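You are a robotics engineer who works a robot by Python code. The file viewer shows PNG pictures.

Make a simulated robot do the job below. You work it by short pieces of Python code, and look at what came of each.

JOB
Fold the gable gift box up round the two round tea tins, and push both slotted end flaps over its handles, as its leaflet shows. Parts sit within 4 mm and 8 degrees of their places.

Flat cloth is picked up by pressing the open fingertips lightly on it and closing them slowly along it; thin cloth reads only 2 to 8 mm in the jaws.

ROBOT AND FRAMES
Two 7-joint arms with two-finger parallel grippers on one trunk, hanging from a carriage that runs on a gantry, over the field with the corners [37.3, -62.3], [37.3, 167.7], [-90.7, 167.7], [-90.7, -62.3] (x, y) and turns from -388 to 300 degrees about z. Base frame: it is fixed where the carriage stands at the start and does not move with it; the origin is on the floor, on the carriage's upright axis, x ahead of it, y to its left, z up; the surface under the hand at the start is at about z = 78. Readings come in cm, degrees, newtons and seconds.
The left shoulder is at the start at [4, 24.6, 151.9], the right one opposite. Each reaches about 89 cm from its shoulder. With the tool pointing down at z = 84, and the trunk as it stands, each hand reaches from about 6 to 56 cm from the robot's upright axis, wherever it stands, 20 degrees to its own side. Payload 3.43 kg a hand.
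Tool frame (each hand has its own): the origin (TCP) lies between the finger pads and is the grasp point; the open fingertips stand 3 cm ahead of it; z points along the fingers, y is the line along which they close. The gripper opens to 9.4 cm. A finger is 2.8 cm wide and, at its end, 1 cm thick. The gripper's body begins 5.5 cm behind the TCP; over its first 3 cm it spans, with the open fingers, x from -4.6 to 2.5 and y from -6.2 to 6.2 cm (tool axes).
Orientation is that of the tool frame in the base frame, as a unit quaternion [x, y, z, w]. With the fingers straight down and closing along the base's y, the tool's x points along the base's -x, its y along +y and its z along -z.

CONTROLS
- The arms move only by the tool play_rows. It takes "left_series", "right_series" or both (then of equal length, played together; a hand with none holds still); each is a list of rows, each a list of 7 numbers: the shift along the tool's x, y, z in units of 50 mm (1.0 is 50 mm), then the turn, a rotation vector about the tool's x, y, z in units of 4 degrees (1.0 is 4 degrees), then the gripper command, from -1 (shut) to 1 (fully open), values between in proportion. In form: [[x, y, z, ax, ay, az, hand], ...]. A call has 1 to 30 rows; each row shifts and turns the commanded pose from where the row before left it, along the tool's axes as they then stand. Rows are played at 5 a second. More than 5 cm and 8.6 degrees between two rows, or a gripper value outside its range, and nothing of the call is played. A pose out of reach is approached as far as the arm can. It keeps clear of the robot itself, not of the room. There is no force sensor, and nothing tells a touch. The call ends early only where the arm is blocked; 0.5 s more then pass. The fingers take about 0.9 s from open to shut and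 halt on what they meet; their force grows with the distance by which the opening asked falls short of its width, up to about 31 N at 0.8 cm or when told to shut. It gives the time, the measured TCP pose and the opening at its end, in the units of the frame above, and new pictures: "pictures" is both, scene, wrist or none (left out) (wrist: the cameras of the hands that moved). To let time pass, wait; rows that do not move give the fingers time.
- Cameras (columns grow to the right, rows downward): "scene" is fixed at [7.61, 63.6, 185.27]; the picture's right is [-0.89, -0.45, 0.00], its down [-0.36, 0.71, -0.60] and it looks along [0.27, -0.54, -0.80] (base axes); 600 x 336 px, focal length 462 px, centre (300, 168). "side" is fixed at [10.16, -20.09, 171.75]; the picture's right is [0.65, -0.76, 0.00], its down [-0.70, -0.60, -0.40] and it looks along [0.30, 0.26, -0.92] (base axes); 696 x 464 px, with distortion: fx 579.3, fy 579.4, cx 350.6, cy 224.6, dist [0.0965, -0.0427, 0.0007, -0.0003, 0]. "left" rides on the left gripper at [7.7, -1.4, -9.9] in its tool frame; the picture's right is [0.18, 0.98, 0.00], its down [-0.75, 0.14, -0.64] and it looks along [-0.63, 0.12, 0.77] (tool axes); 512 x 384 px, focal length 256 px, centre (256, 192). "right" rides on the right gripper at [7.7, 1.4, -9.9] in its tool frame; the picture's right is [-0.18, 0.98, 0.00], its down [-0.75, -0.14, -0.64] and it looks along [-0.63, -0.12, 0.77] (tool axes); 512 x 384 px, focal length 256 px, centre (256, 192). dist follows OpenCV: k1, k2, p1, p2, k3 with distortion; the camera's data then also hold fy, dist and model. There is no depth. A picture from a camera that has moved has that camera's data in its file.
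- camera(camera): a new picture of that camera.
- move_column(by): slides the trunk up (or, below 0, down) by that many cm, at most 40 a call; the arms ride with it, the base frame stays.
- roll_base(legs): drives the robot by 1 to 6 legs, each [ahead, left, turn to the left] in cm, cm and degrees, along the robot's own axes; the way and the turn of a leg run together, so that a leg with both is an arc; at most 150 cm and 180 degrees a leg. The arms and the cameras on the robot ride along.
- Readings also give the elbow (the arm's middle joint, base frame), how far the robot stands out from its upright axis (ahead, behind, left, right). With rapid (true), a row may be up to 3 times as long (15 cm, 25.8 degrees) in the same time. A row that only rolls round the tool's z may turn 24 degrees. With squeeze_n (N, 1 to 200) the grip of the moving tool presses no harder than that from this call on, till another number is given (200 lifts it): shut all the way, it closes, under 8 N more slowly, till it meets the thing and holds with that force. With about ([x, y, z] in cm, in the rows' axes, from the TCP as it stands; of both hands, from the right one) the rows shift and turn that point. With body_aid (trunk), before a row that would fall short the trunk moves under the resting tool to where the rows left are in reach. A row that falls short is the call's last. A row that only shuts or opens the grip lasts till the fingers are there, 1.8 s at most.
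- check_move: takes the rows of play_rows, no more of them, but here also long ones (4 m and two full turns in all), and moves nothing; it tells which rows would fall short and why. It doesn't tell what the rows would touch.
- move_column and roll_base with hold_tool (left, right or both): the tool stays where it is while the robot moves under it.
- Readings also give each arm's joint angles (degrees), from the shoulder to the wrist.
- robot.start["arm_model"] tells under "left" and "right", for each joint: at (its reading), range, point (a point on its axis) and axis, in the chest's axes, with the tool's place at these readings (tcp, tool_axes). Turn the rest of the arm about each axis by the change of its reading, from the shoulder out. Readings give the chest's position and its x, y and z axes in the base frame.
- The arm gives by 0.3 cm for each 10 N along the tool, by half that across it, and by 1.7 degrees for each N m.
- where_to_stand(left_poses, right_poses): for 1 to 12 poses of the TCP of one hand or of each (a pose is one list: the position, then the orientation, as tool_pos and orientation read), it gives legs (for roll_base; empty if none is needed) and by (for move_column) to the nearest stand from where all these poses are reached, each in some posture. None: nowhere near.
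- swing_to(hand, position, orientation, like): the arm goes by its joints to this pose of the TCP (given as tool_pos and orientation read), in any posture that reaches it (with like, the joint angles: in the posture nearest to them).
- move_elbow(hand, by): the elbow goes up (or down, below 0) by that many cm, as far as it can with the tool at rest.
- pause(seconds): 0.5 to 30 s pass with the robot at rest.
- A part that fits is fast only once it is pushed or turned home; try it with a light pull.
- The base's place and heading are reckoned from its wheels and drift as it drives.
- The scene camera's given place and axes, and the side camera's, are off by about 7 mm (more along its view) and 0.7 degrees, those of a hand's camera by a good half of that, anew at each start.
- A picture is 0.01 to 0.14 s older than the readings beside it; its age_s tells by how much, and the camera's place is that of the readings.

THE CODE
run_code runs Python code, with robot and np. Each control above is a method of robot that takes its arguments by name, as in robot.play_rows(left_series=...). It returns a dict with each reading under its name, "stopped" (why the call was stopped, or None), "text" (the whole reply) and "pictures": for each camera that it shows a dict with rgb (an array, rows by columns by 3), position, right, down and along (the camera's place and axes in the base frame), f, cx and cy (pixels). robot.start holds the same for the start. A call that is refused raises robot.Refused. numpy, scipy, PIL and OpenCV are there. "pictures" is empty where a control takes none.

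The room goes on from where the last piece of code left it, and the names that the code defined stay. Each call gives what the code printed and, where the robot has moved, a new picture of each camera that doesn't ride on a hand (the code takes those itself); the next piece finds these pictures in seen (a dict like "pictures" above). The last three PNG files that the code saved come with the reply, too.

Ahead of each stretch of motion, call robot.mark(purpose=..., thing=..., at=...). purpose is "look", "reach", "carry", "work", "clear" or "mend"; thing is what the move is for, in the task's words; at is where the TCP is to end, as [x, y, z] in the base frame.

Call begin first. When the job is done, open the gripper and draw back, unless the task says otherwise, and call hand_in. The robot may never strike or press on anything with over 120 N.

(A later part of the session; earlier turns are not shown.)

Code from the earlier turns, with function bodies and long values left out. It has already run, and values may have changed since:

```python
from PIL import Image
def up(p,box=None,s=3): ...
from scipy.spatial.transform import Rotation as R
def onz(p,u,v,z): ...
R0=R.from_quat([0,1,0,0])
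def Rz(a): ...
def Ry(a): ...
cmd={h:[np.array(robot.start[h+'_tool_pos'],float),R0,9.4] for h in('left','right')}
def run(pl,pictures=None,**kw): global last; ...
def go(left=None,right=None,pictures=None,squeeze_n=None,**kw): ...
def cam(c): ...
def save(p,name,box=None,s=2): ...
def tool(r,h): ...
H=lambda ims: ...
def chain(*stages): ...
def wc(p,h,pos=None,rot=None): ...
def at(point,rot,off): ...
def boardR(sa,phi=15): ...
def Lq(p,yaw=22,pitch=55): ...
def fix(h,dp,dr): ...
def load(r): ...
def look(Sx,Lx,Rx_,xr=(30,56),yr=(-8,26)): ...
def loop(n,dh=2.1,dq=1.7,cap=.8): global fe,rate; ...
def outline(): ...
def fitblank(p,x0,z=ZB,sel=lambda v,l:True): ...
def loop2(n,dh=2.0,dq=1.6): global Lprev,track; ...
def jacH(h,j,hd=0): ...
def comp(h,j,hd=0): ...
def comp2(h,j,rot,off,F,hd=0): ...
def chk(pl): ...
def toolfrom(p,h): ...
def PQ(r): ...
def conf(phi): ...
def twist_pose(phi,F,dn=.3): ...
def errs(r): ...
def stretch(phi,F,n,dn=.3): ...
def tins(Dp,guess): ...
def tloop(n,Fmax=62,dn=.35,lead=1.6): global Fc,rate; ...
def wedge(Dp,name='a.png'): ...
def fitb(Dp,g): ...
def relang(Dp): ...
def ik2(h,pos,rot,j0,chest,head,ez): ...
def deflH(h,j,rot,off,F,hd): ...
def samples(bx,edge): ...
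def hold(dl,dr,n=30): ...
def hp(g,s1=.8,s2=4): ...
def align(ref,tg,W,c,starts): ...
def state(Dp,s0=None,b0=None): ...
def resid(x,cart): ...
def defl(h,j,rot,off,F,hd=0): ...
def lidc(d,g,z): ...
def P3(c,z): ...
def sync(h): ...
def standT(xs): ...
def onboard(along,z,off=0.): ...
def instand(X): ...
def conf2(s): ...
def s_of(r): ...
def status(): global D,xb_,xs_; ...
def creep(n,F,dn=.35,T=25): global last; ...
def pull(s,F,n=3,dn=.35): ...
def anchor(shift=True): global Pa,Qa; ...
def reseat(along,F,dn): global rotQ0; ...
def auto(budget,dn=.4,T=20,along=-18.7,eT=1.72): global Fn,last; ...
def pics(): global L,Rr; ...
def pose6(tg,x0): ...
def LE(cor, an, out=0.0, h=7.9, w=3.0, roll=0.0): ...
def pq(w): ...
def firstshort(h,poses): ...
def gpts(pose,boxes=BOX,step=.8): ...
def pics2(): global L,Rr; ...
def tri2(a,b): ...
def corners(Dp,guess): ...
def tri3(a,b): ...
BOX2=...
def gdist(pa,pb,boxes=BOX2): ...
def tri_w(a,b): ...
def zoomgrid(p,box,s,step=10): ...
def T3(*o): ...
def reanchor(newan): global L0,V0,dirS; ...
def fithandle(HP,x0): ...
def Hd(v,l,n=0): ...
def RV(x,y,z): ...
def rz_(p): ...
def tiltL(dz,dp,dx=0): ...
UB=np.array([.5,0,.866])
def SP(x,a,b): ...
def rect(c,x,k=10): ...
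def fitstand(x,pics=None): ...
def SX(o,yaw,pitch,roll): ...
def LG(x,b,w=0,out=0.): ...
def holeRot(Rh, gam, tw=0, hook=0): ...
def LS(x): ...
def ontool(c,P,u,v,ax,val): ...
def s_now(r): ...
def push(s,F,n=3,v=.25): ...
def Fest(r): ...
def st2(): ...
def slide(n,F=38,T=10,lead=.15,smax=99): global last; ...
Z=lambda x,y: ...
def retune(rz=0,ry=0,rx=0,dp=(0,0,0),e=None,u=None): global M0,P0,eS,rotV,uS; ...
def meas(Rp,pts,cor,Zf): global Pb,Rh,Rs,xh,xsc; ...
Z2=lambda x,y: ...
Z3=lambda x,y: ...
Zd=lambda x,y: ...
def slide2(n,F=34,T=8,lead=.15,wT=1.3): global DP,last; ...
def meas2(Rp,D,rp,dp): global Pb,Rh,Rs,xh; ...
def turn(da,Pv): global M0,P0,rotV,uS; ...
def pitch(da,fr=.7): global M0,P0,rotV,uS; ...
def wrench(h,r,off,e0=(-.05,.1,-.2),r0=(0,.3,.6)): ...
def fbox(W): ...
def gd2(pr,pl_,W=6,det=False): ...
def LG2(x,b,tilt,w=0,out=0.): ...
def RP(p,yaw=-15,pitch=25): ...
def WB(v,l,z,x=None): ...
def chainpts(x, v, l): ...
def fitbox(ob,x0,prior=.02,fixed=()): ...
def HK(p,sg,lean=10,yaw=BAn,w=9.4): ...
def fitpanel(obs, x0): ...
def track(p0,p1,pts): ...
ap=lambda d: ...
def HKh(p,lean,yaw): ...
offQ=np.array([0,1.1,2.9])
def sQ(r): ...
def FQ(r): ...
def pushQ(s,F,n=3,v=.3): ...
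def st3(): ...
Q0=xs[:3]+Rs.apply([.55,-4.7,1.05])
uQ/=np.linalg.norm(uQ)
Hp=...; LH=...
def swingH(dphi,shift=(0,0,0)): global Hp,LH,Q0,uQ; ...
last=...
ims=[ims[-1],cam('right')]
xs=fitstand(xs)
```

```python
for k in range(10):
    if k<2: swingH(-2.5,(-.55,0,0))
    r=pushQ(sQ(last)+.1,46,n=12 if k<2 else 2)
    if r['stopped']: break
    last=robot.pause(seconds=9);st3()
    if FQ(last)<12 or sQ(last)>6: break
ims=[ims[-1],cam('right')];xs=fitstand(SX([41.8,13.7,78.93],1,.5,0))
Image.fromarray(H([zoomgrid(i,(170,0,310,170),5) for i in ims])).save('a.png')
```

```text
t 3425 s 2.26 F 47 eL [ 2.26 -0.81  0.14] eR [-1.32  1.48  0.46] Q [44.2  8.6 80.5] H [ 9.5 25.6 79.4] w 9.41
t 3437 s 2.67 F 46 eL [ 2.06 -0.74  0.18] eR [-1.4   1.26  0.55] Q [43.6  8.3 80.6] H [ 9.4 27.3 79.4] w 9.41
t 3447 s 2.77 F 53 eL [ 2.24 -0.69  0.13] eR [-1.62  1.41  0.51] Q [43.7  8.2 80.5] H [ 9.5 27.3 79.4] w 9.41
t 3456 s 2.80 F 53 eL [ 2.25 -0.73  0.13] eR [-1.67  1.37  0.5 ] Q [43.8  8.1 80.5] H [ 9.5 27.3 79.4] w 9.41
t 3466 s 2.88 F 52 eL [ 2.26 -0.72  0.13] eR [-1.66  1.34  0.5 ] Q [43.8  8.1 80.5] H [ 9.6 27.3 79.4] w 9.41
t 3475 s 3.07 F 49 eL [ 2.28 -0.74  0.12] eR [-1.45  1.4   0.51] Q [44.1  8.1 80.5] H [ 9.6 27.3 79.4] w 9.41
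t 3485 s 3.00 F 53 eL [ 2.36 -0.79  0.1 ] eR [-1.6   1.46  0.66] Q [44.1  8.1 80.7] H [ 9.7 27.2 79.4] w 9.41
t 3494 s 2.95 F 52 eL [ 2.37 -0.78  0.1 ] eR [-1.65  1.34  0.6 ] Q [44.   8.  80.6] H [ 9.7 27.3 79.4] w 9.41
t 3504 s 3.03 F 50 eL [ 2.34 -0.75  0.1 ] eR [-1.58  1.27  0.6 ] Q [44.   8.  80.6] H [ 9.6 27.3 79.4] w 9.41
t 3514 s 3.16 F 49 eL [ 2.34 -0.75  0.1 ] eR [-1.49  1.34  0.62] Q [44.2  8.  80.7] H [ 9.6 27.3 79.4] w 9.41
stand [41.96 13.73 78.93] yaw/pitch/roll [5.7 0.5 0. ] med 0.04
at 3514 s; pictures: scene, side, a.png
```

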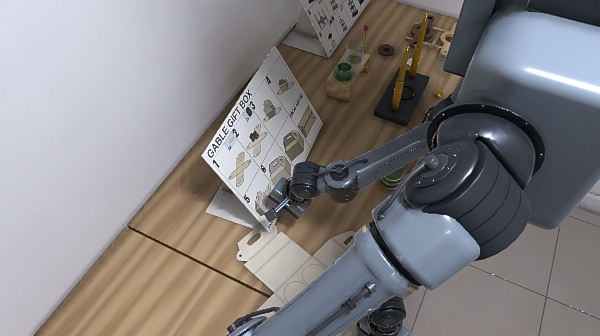

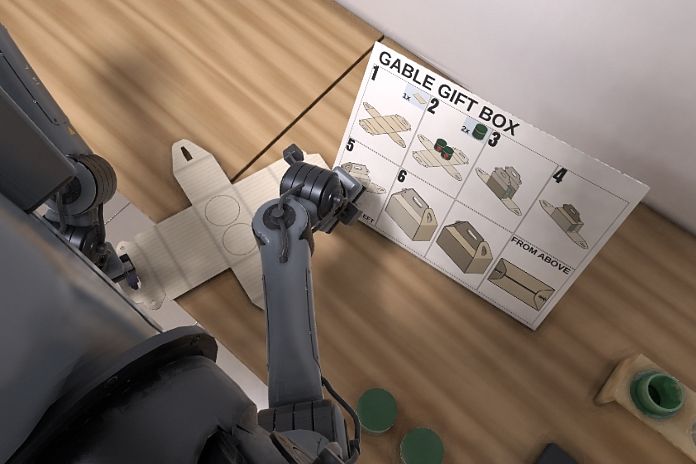

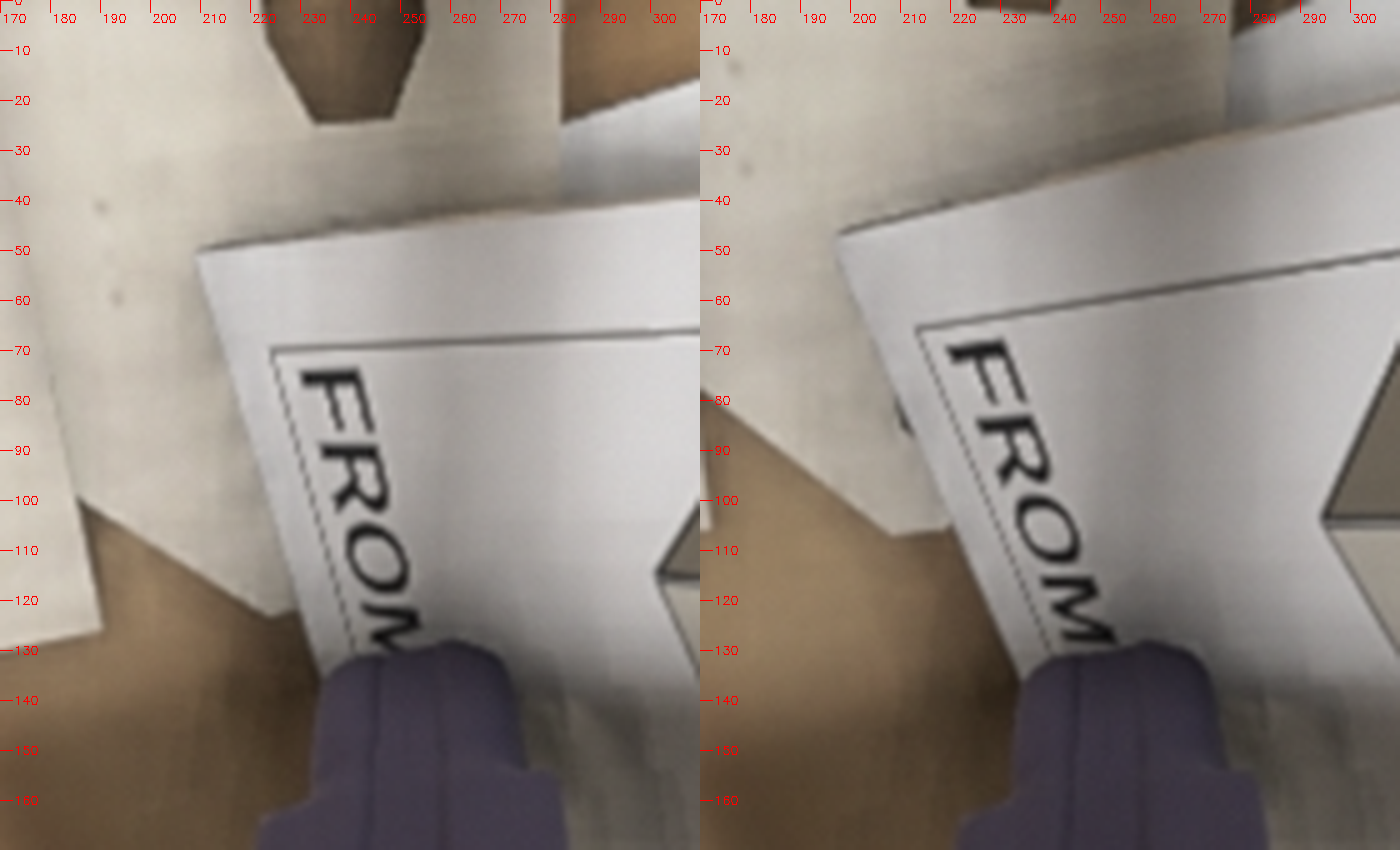

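```python
r_=wc(ims[-1],'right',*tool(last,'right'));q=lambda x,y:(170+(x-700)/5,y/5)
Rs=R.from_rotvec(xs[3:]);O=onz(r_,*q(836,236),78.85);print('corner',O)
for nm,p in(('ear lower',(891,536)),('ear entry',(948,528)),('small',(903,418)),('hole end near',(967,8)),('hole end far',(1052,14)),('top edge',(1228,100))): print(nm,Rs.inv().apply(onz(r_,*q(*p),78.55)-O).round(2))
p,q_=tool(last,'right');print('finger',Rs.inv().apply(p+q_.apply(offQ)-O),'u',Rs.inv().apply(uQ))
```

```text
corner [42.0705 13.8471 78.85  ]
ear lower [-0.71 -2.82 -0.31]
ear entry [-0.1  -3.02 -0.3 ]
small [-0.06 -1.79 -0.3 ]
hole end near [ 2.03  1.15 -0.28]
hole end far [ 2.8   0.84 -0.28]
top edge [ 4.35 -0.44 -0.26]
finger [ 1.4971 -6.0326  1.8151] u [ 0.8293 -0.5587  0.0071]
at 3514 s; pictures: none, as the robot has not moved
```

```python
for k in range(9):
    r=pushQ(sQ(last)+.1,47,n=2)
    if r['stopped']: break
    last=robot.pause(seconds=12);st3()
    if FQ(last)<12 or sQ(last)>6: break
ims=[ims[-1],cam('right')];xs=fitstand(SX([41.9,13.5,78.93],11,.5,0))
Image.fromarray(H([zoomgrid(i,(150,0,290,170),5) for i in ims])).save('a.png')
```

```text
t 3529 s 3.51 F 47 eL [ 2.31 -0.77  0.15] eR [-1.44  1.22  0.55] Q [44.4  7.8 80.6] H [ 9.6 27.3 79.4] w 9.41
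t 3542 s 3.72 F 46 eL [ 2.42 -0.83  0.12] eR [-1.48  1.12  0.61] Q [44.7  7.5 80.7] H [ 9.7 27.2 79.4] w 9.41
t 3555 s 4.51 F 38 eL [ 2.3  -0.63  0.04] eR [-1.12  1.11  0.54] Q [45.2  7.4 80.6] H [ 9.5 27.5 79.3] w 9.41
t 3568 s 7.11 F 21 eL [ 1.26 -0.3   0.14] eR [-0.62  0.6   0.32] Q [46.4  6.5 80.4] H [ 8.5 27.8 79.3] w 9.41
stand [42.53 13.23 76.85] yaw/pitch/roll [12.8 -4.7  1.3] med 1.93
at 3568 s; pictures: scene, side, a.png
```

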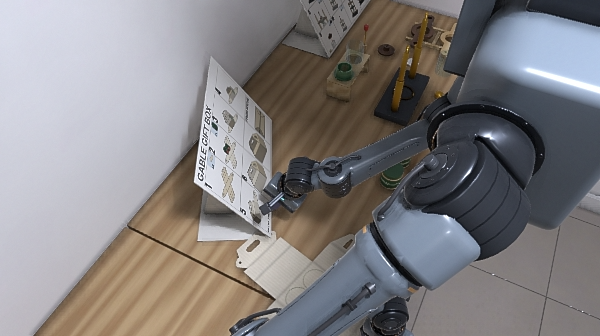

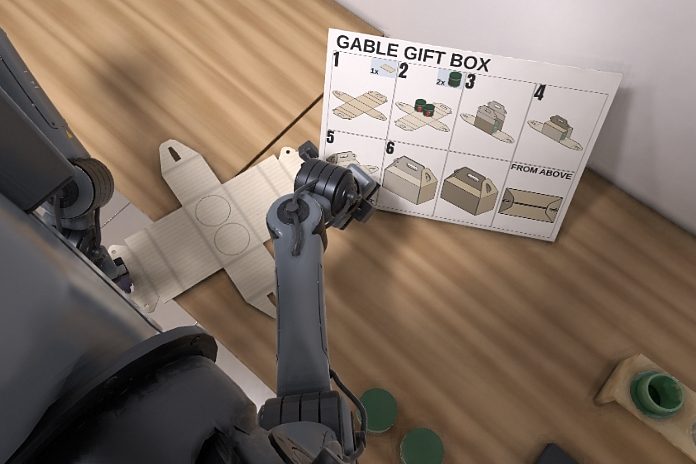

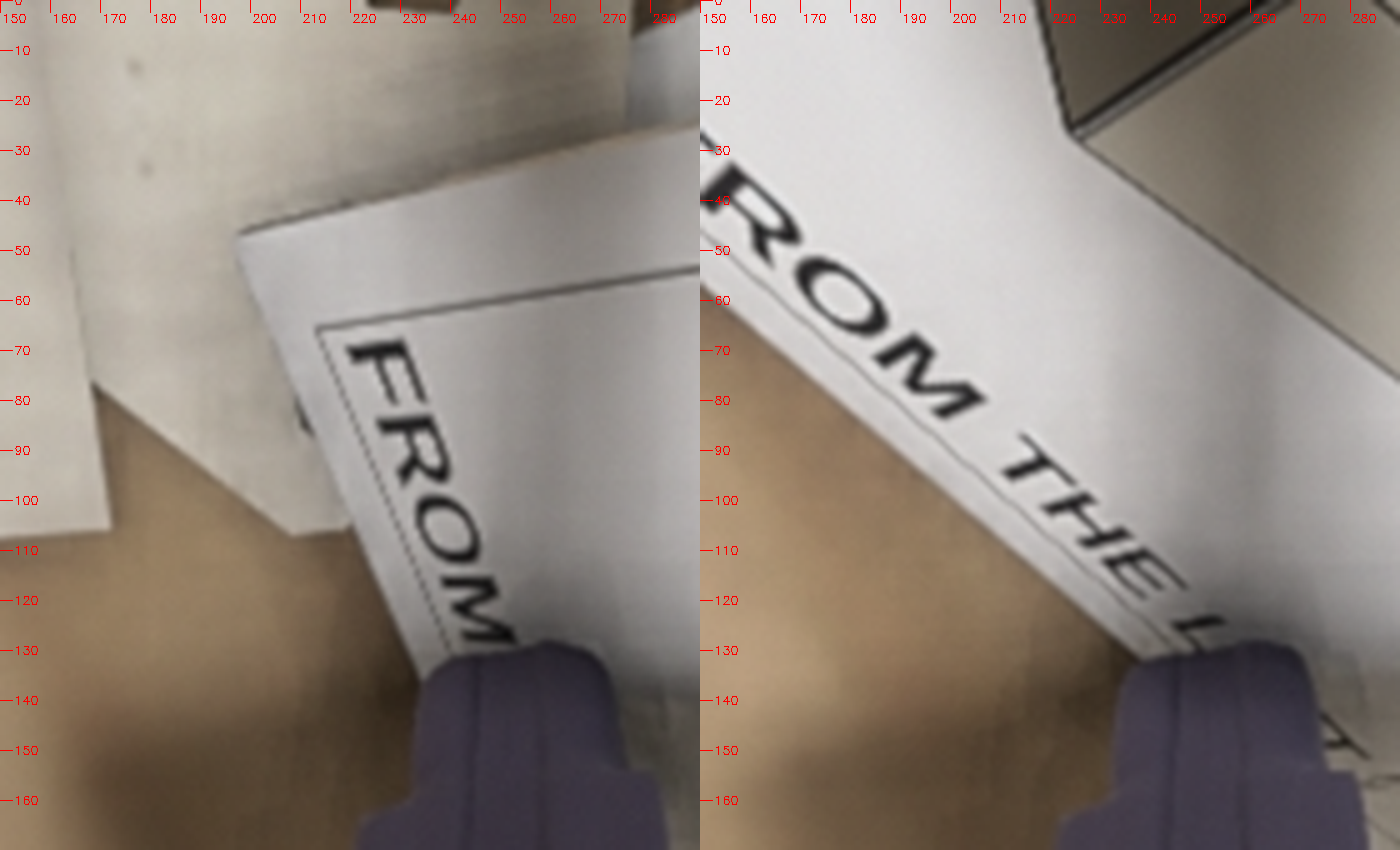

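```python
xs=fitstand(SX([41,13,78.93],27,.5,0));Rs=R.from_rotvec(xs[3:]);print('rear right',xs[:3]+Rs.apply([19,-42,0]),'top right',SP(xs,42,29.85))
pushQ(sQ(last)-.5,3,n=5);last=robot.pause(seconds=1);st3();xs=fitstand(xs)
S=cam('scene');D=cam('side');Rr=cam('right')
Image.fromarray(H([zoomgrid(S,(225,200,305,280),9),np.array(up(Rr,None,1.8))])).save('a.png')
```

```text
stand [40.99 14.72 78.97] yaw/pitch/roll [28.8  0.5  0.1] med 0.06
rear right [ 77.8997 -12.9033  78.7101] top right [ 74.5433 -14.8293 104.5917]
t 3575 s 6.50 F 17 eL [0.12 0.22 0.09] eR [-0.51  0.5   0.18] Q [47.   6.7 80.4] H [ 9.3 27.1 79.2] w 9.33
stand [41.71 15.16 78.98] yaw/pitch/roll [27.4  0.5  0.1] med 0.06
at 3575 s; pictures: scene, side, a.png
```

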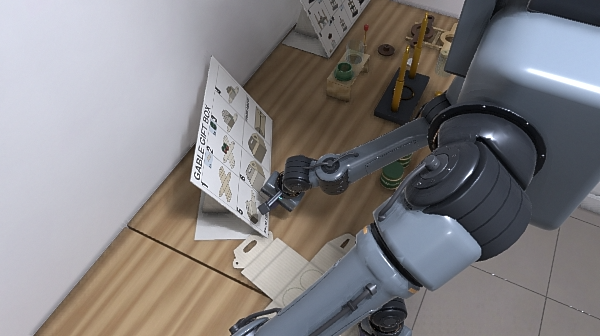

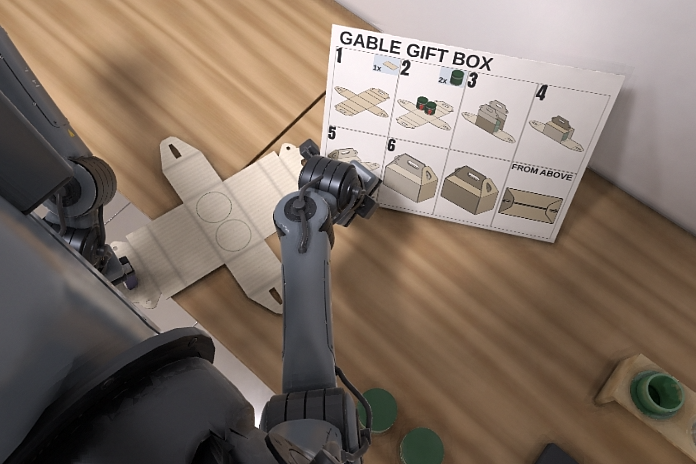

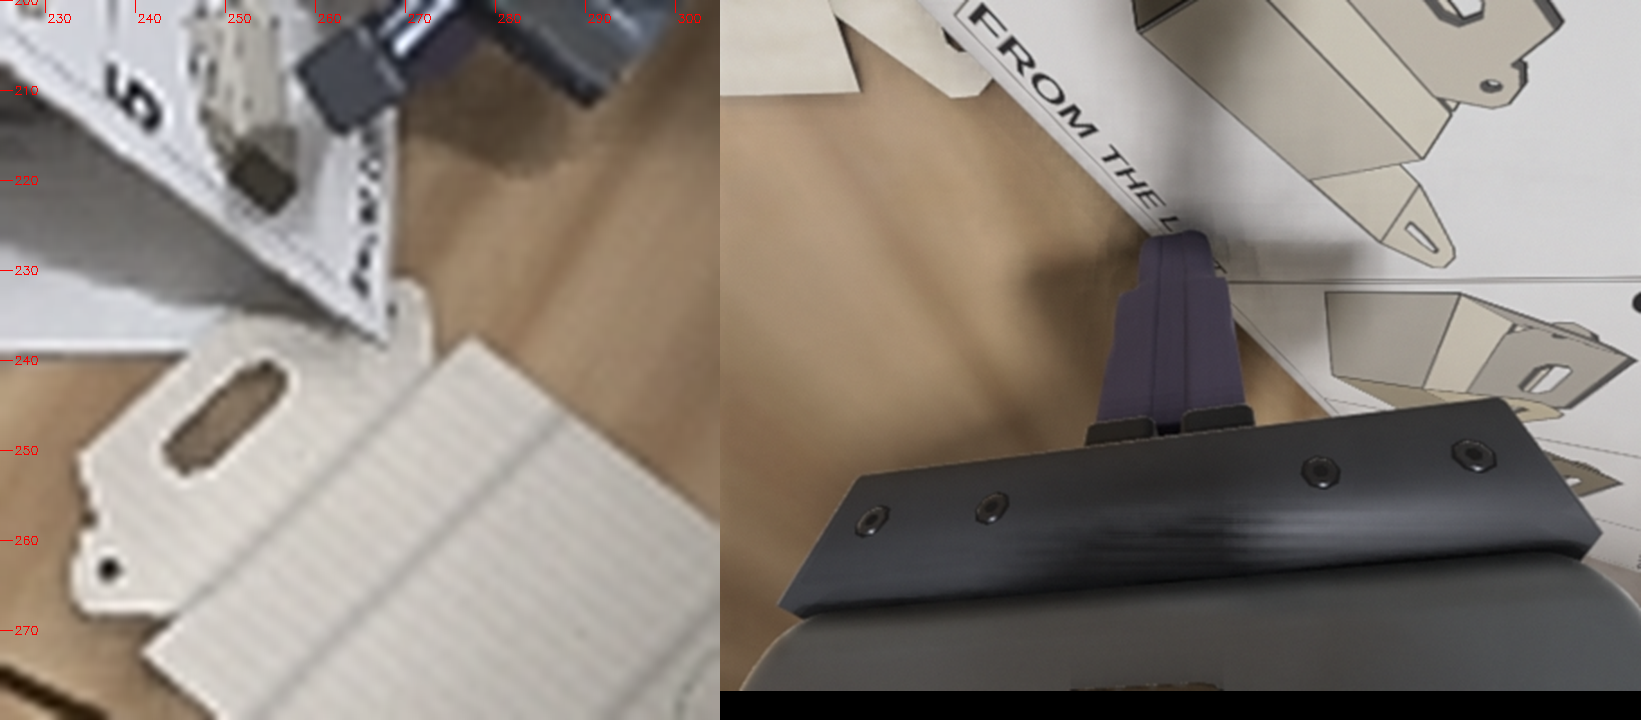

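```python
Rs=R.from_rotvec(xs[3:]);NB=np.array([.866,0,-.5])
def nest(x,hd,pt,a=2.2,b=1.1,sg=1,th=.9):
    Rs=R.from_rotvec(x[3:]);zt=np.array([np.cos(np.radians(pt))*np.cos(np.radians(hd)),np.cos(np.radians(pt))*np.sin(np.radians(hd)),-np.sin(np.radians(pt))])
    yl=np.cross(UB,zt);yl/=np.linalg.norm(yl)      # toward the left finger
    yt=sg*yl;xt=np.cross(yt,zt);M=R.from_matrix(np.c_[xt,yt,zt]);gap=(th*NB+[0,a,0])@yl;w=gap-.32
    xs_=np.sign(xt@NB)                            # the tip's corner that meets the board first
    cA=np.array([xs_*1.3,-sg*gap/2,3]);tcp=b*UB+[0,-a,0]-M.apply(cA)
    low=min((tcp+M.apply([x_,y_,3]))[2] for x_ in(-1.4,1.4) for y_ in(-gap/2-1,gap/2+1))
    outer=(tcp+M.apply([xs_*1.3,-sg*(gap/2+1),3]))@NB
    return [x[:3]+Rs.apply(tcp),Rs*M,w],cA,dict(w=round(w,2),psi=round(np.degrees(np.arctan2(-zt[1],zt@NB))),low=round(low+x[2],2),outer=round(outer,2),Bdepth=round((tcp+M.apply([xs_*1.3,sg*gap/2,3]))@NB,2))
c=cmd['right']
for hd,pt in((-50,42),(-65,52)):
    for sg in(1,-1):
        N_,cA,inf=nest(xs,hd,pt,2.2,1.6,sg);z_=N_[1].apply([0,0,1]);cam_=N_[0]+N_[1].apply([7.7,1.4,-9.9])
        pl=chain(({'right':[[c[0]+[-2,-1,4],c[1],1],[N_[0]-5*z_+[0,0,2],N_[1],N_[2]],N_]},dict(v=3)))
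        print(hd,pt,sg,N_[0].round(1),inf,'cam',cam_.round(1),'lowest',gpts(N_,BOX2[2:])[:,2].min().round(1));chk(pl)
```

```text
-50 42 1 [40.6 15.3 81.2] {'w': np.float64(1.98), 'psi': 37, 'low': np.float64(77.53), 'outer': np.float64(-0.61), 'Bdepth': np.float64(1.39)} cam [28.4 18.4 82.2] lowest 79.4
21 right hand would fall short: row 21 (row 21: the arm would meet the robot's body; short by 0.7 cm and 0.0 degrees; the last pose is in reach with the trunk moved by -5.0 cm; with body_aid the robot looks for a place from which the rows are in reach)
-50 42 -1 [40.6 15.3 81.2] {'w': np.float64(1.98), 'psi': 37, 'low': np.float64(77.53), 'outer': np.float64(-0.61), 'Bdepth': np.float64(1.39)} cam [39.3 18.  93.4] lowest 81.7
19 right hand would fall short: row 12, 13, 14, 15, 16, 18, 19 (row 12: the arm would meet the robot's body; short by 1.1 cm and 6.0 degrees; the last pose is in reach with the trunk moved by -5.0 cm; with body_aid the robot looks for a place from which the rows are in reach)
-65 52 1 [41.1 15.7 81.7] {'w': np.float64(1.92), 'psi': 42, 'low': np.float64(77.89), 'outer': np.float64(-0.67), 'Bdepth': np.float64(1.5)} cam [29.9 20.5 85.1] lowest 82.4
20 right hand would fall short: row 18, 19, 20 (row 18: the arm would meet the robot's body; short by 2.5 cm and 0.0 degrees; the last pose is in reach with the trunk moved by -5.0 cm; with body_aid the robot looks for a place from which the rows are in reach)
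-65 52 -1 [41.1 15.7 81.7] {'w': np.float64(1.92), 'psi': 42, 'low': np.float64(77.89), 'outer': np.float64(-0.67), 'Bdepth': np.float64(1.5)} cam [42.7 18.4 93.9] lowest 83.0
20 right hand would fall short: row 12, 13, 14, 15, 16, 17, 18, 19, 20 (row 12: the arm would meet the robot's body; short by 1.2 cm and 6.0 degrees; the last pose is in reach with the trunk moved by -5.0 cm; with body_aid the robot looks for a place from which the rows are in reach)
at 3579 s; pictures: scene, side
```

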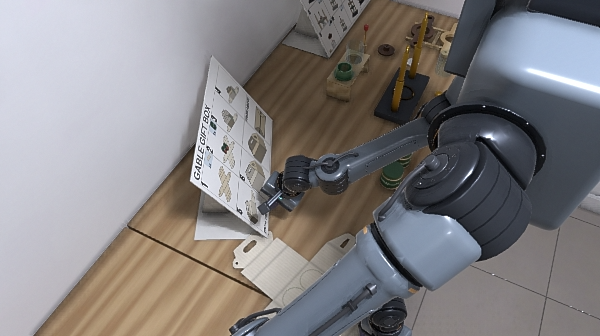

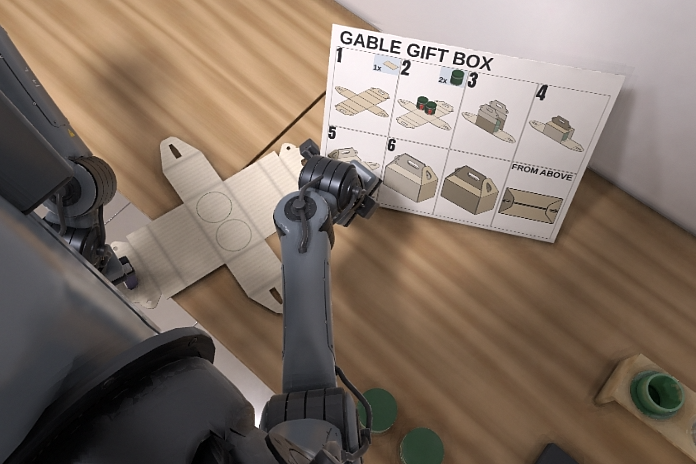

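```python
yawS=Rs.as_euler('ZYX',degrees=True)[0];rotN=Rz(yawS-10)*Ry(-12)*R0
offB=np.array([-1.4,4.86,2.9]);offA=np.array([-1.3,-4.86,2.9])
Bpt=xs[:3]+Rs.apply([1.95,0,0]);Bpt[2]=79.55;PN=at(Bpt,rotN,offB);print('A in stand',Rs.inv().apply(PN+rotN.apply(offA)-xs[:3]),'low',min((PN+rotN.apply([x,y,3]))[2] for x in(-1.4,1.4) for y in(-5,5)))
G_=gpts([PN,rotN],BOX2[2:]);print('body to board',(-(Rs.inv().apply(G_-xs[:3])@NB)).min())
back=Rs.apply([-1.3,.9,0]);c=cmd['right']
pl=chain(({'right':[[c[0]+[-2.5,0,3.5],c[1],3],[PN+back+[-1,0,4.5],rotN,9.4],[PN+back+[0,0,.35],rotN,9.4]]},dict(v=2.5)))
robot.mark(purpose='mend',thing='leaflet stand that holds the far handle fast',at=PN.round(1).tolist())
print(firstshort('right',[[c[0]+[-2.5,0,3.5],c[1],3],[PN+back+[-1,0,4.5],rotN,9.4],[PN+back,rotN,9.4],[PN-[2,-1.5,0],rotN,9.4]]))
if chk(pl):
    run(pl,squeeze_n=200);xs=fitstand(xs);Rr=cam('right');save(Rr,'a.png',None,2.2)
```

```text
A in stand [ 0.1612 -9.5539  0.5761] low 78.87003250563689
body to board 3.3952234810770685
None
22 every row is in reach
left [ 4.81 28.19 81.15] err [-0.0053  1.2238  0.7029] rot err [ 0.9  0.2 -0.5] w 9.34 j [39.9, 41.8, -124.7, 111.6, -40.8, -49.4, -134.6]
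right [41.31 11.23 82.13] err [-0.1326  0.1955 -0.3286] rot err [-0.   0.6  0.6] w 9.25 j [18.5, 1.1, -53.4, 67.9, -23.4, -66.7, 57.5]
t 3583.5 stopped None chest [0.12, 5.8, 143.15]
stand [41.93 15.34 78.97] yaw/pitch/roll [26.9  0.4  0.1] med 0.05
at 3584 s; pictures: scene, side, a.png
```

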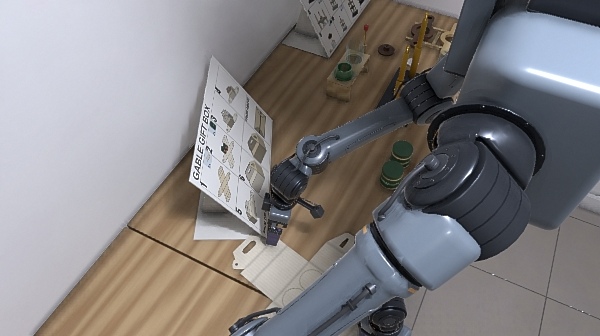

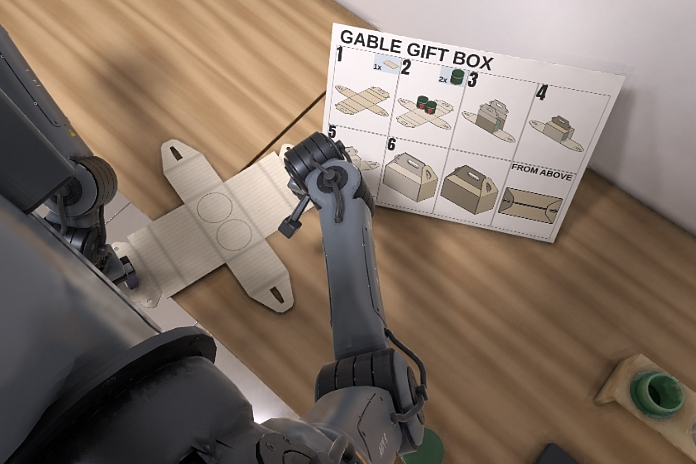

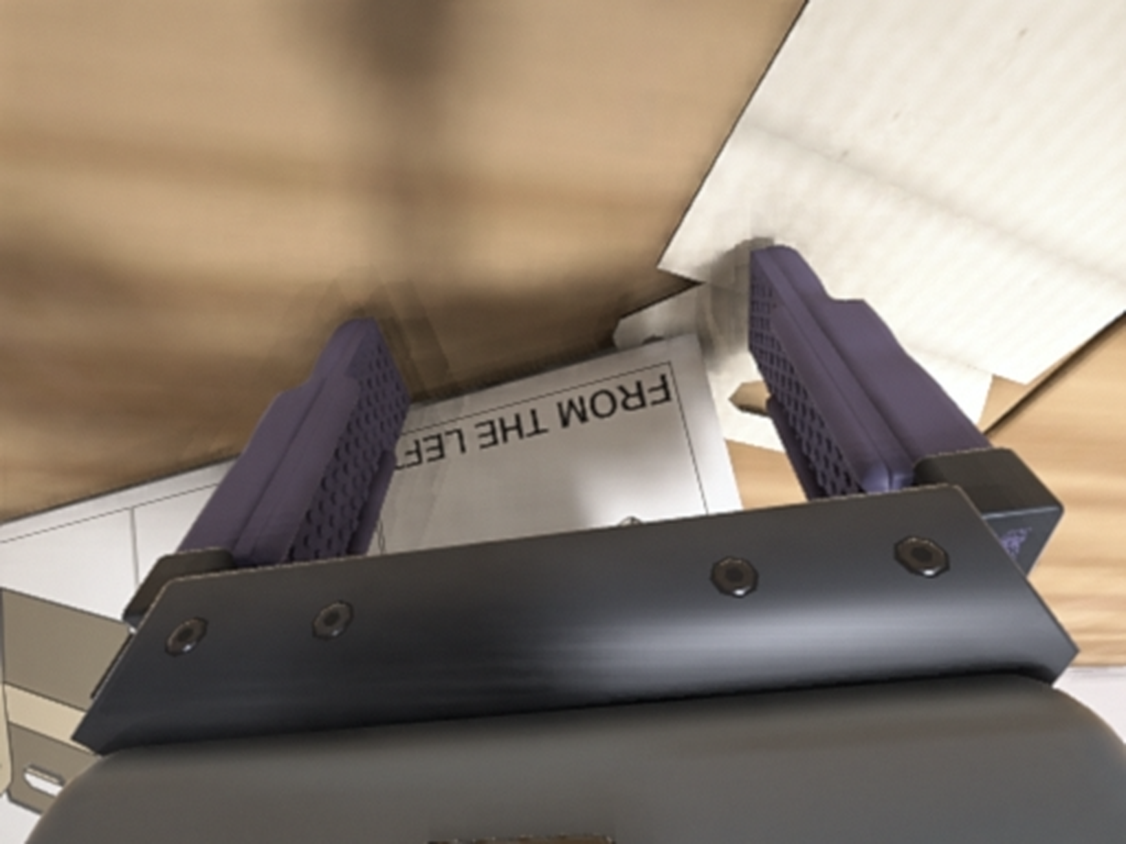

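```python
P_={c:cam(c) for c in ['scene','side','left','right']}
save(P_['scene'],'a.png',None,2);save(P_['side'],'b.png',None,2)
Image.fromarray(H([np.array(up(P_['left'],None,1.6)),np.array(up(P_['right'],None,1.6))])).save('c.png')
print(xs)
```

```text
[41.9295 15.3447 78.9702  0.0006  0.0083  0.4703]
at 3587 s; pictures: a.png, b.png, c.png
```

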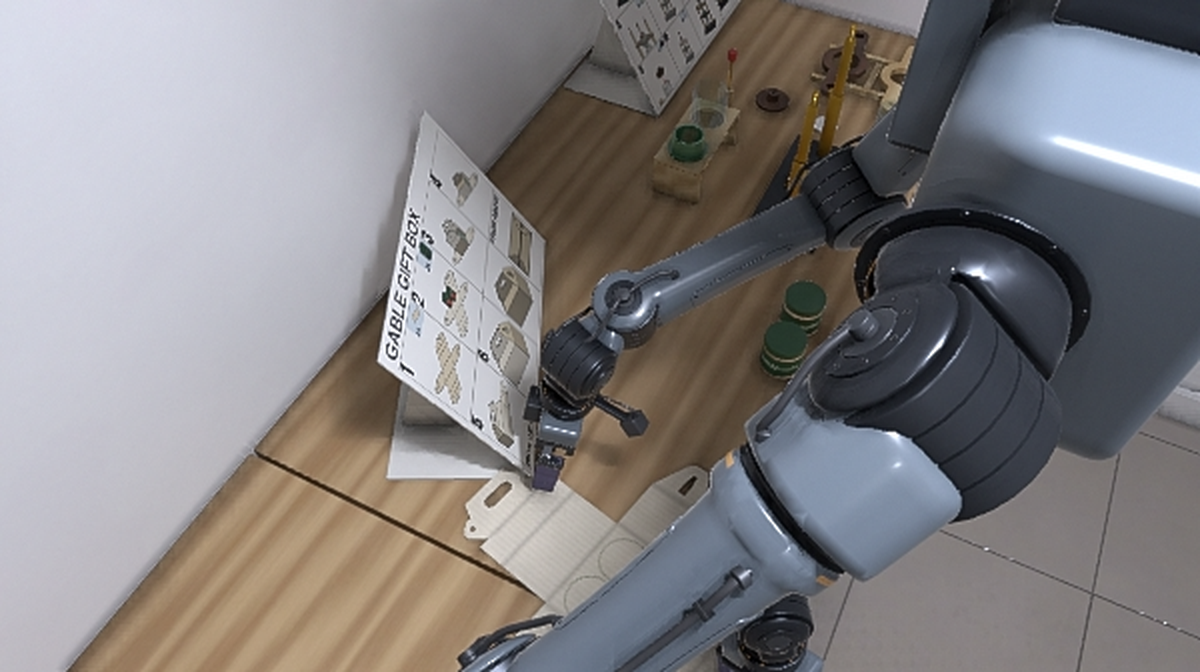

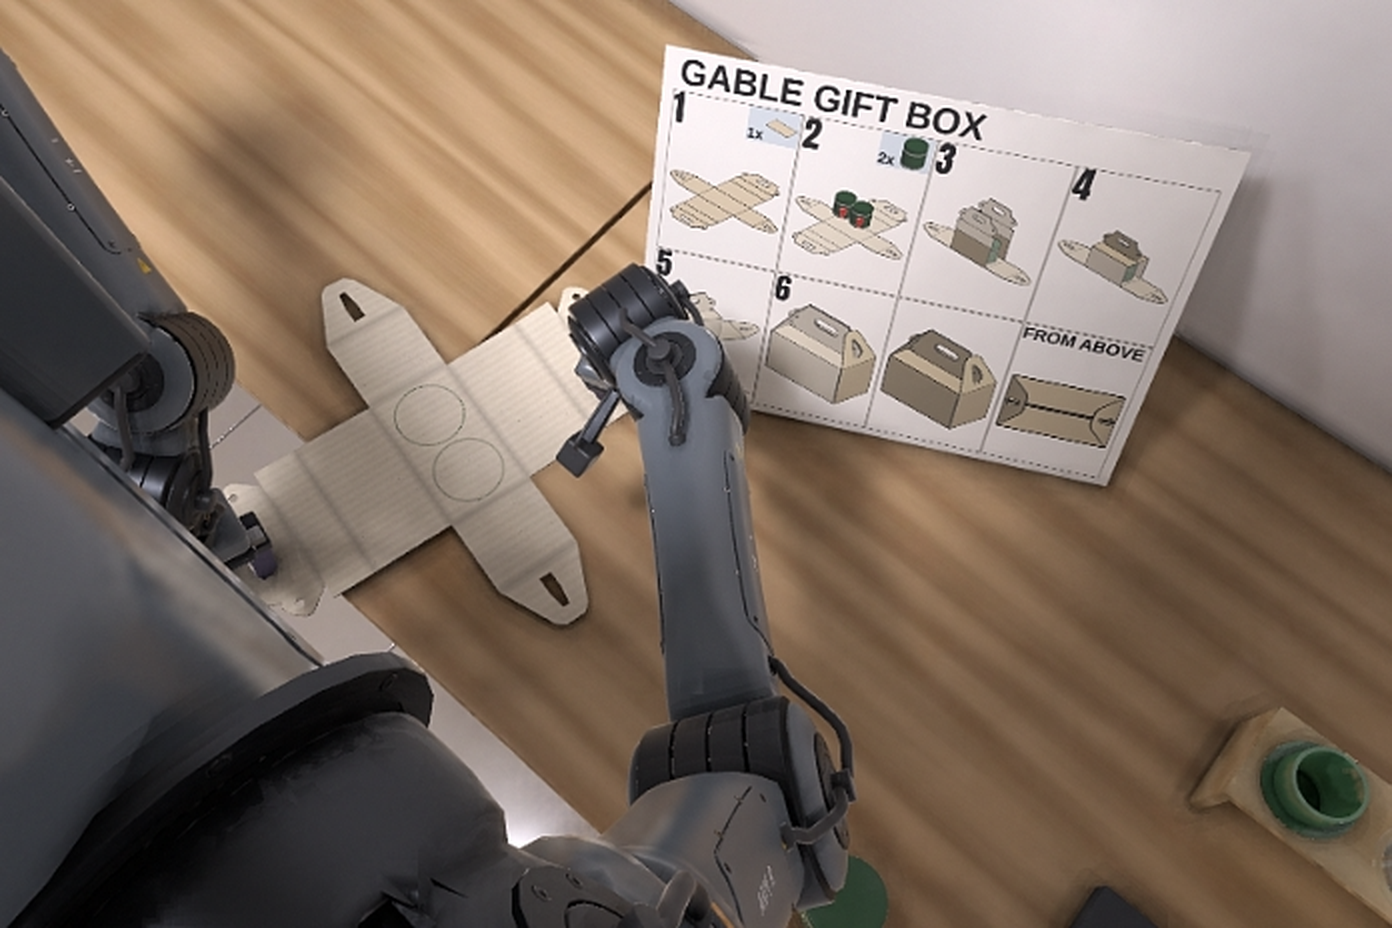

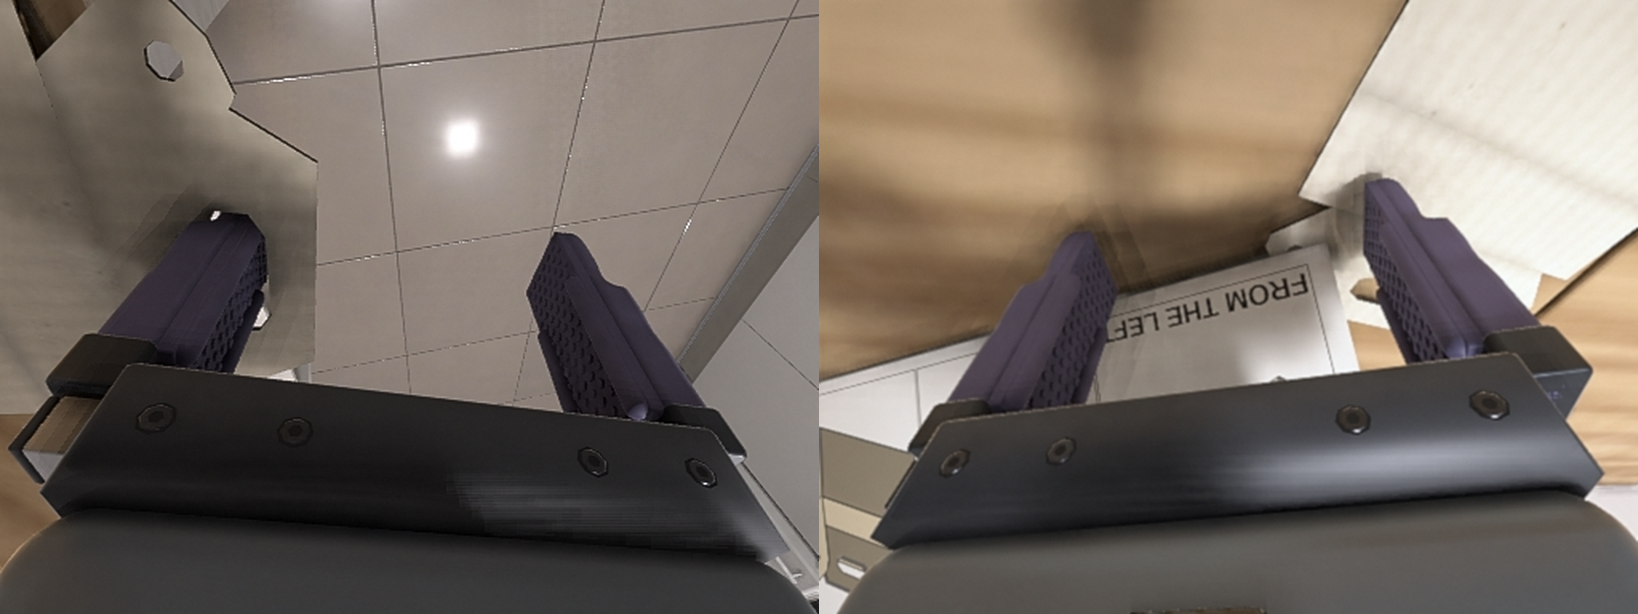

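```python
xs=fitstand(xs)
save(P_['right'],'a.png',(230,90,400,240),7)
save(P_['scene'],'b.png',(215,205,315,305),10)
Rs=R.from_rotvec(xs[3:])
def ST(p): return Rs.inv().apply(np.array(p)-xs[:3])
p,q=tool(last,'right')
print('B',ST(p+q.apply(offB)).round(2),'A',ST(p+q.apply(offA)).round(2))
print('PN B',ST(PN+rotN.apply(offB)).round(2),'A',ST(PN+rotN.apply(offA)).round(2))
print(UB,NB)
```

```text
stand [42.01 15.44 78.97] yaw/pitch/roll [26.8  0.5  0.1] med 0.06
B [0.14 1.07 0.61] A [-1.45 -8.52  0.57]
PN B [ 1.55 -0.09  0.59] A [-0.13 -9.67  0.58]
[0.5   0.    0.866] [ 0.866  0.    -0.5  ]
at 3590 s; pictures: a.png, b.png
```

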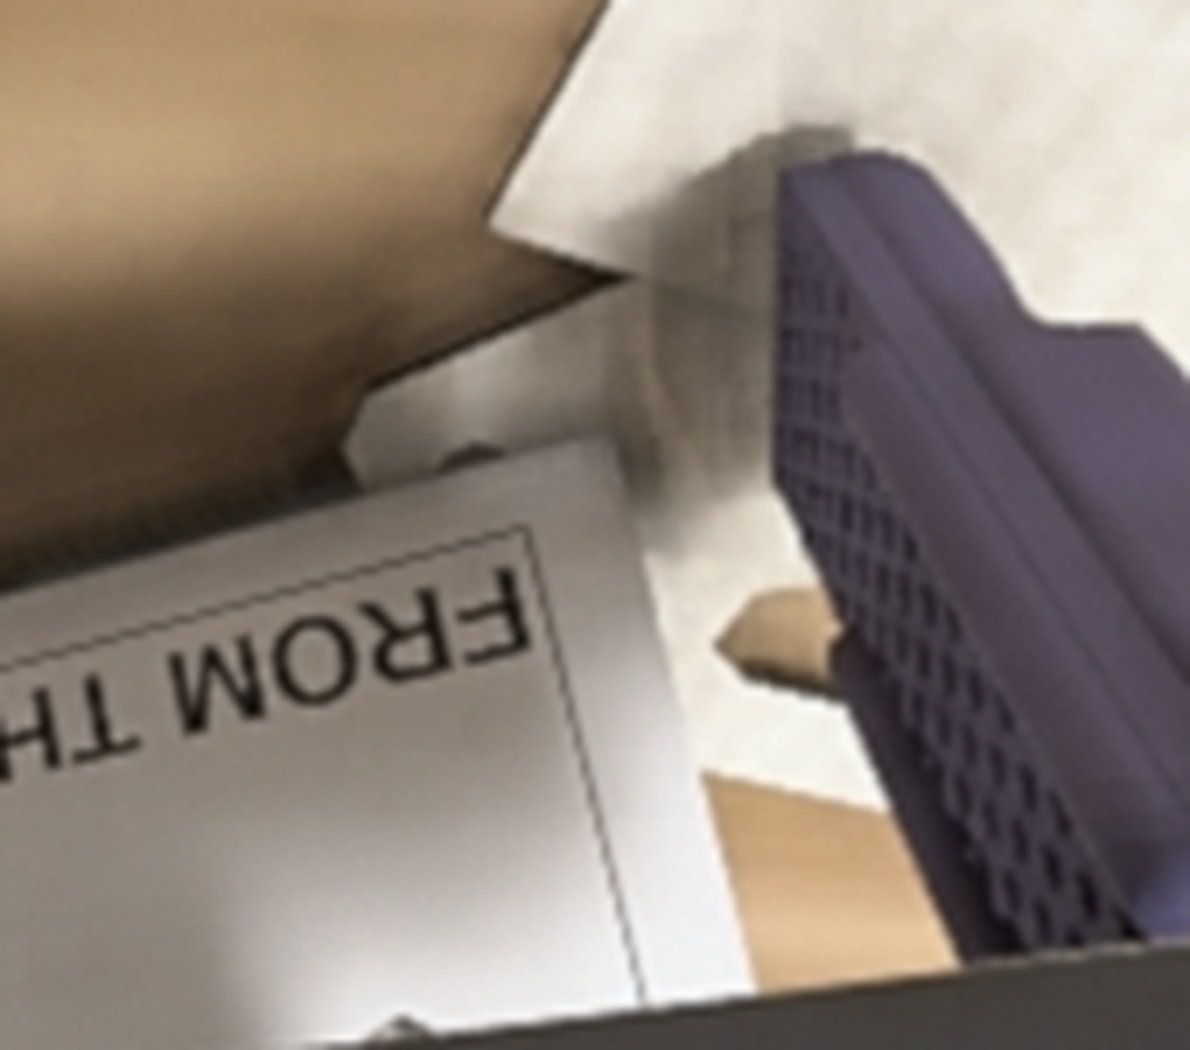

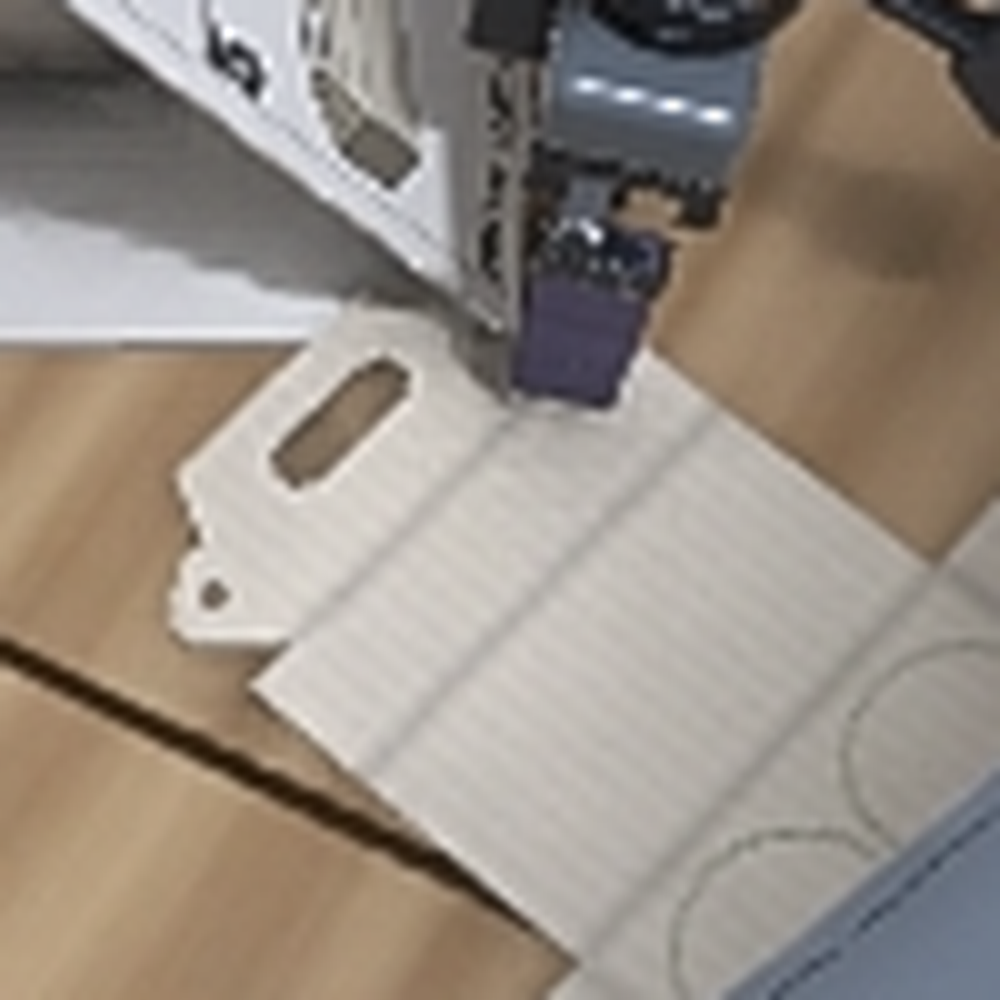

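```python
eR=errs(last)[1].copy();print(eR)
def SW(v): return xs[:3]+Rs.apply(v)
t1=at(SW([1.85,.45,.62]),rotN,offB);t2=at(SW([1.9,.05,.62]),rotN,offB)
print(t1,t2)
robot.mark(purpose='mend',thing='leaflet stand',at=t2.tolist())
r=go(right=[[t1-eR,rotN,9.4],[t2-eR,rotN,9.4]],v=.4,w=2,pictures='wrist')
p,q=tool(last,'right')
print('B',ST(p+q.apply(offB)).round(2),'A',ST(p+q.apply(offA)).round(2))
xs=fitstand(xs);Rs=R.from_rotvec(xs[3:])
print('B',ST(p+q.apply(offB)).round(2),'A',ST(p+q.apply(offA)).round(2))
save(r['pictures']['right'],'a.png',(140,60,440,260),4)
save(cam('scene'),'b.png',(215,205,315,305),8)
```

```text
[-0.1326  0.1955 -0.3286]
[43.0342 11.4518 82.1246] [43.2591 11.1172 82.1232]
left [ 4.82 28.18 81.15] err [0.0047 1.2138 0.7029] rot err [ 0.9  0.2 -0.5] w 9.34 j [39.9, 41.8, -124.8, 111.6, -40.8, -49.4, -134.6]
right [43.09 11.23 82.44] err [-0.3016  0.3083 -0.0118] rot err [0.1 0.6 0.6] w 9.25 j [20.5, -0.4, -51.9, 64.3, -23.9, -65.7, 56.2]
t 3591.9 stopped None chest [0.12, 5.79, 143.14]
B [1.73 0.27 0.94] A [ 0.14 -9.32  0.88]
stand [42.04 15.47 78.97] yaw/pitch/roll [26.7  0.4  0.1] med 0.06
B [1.69 0.26 0.95] A [ 0.11 -9.33  0.89]
at 3593 s; pictures: scene, side, a.png, b.png
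```

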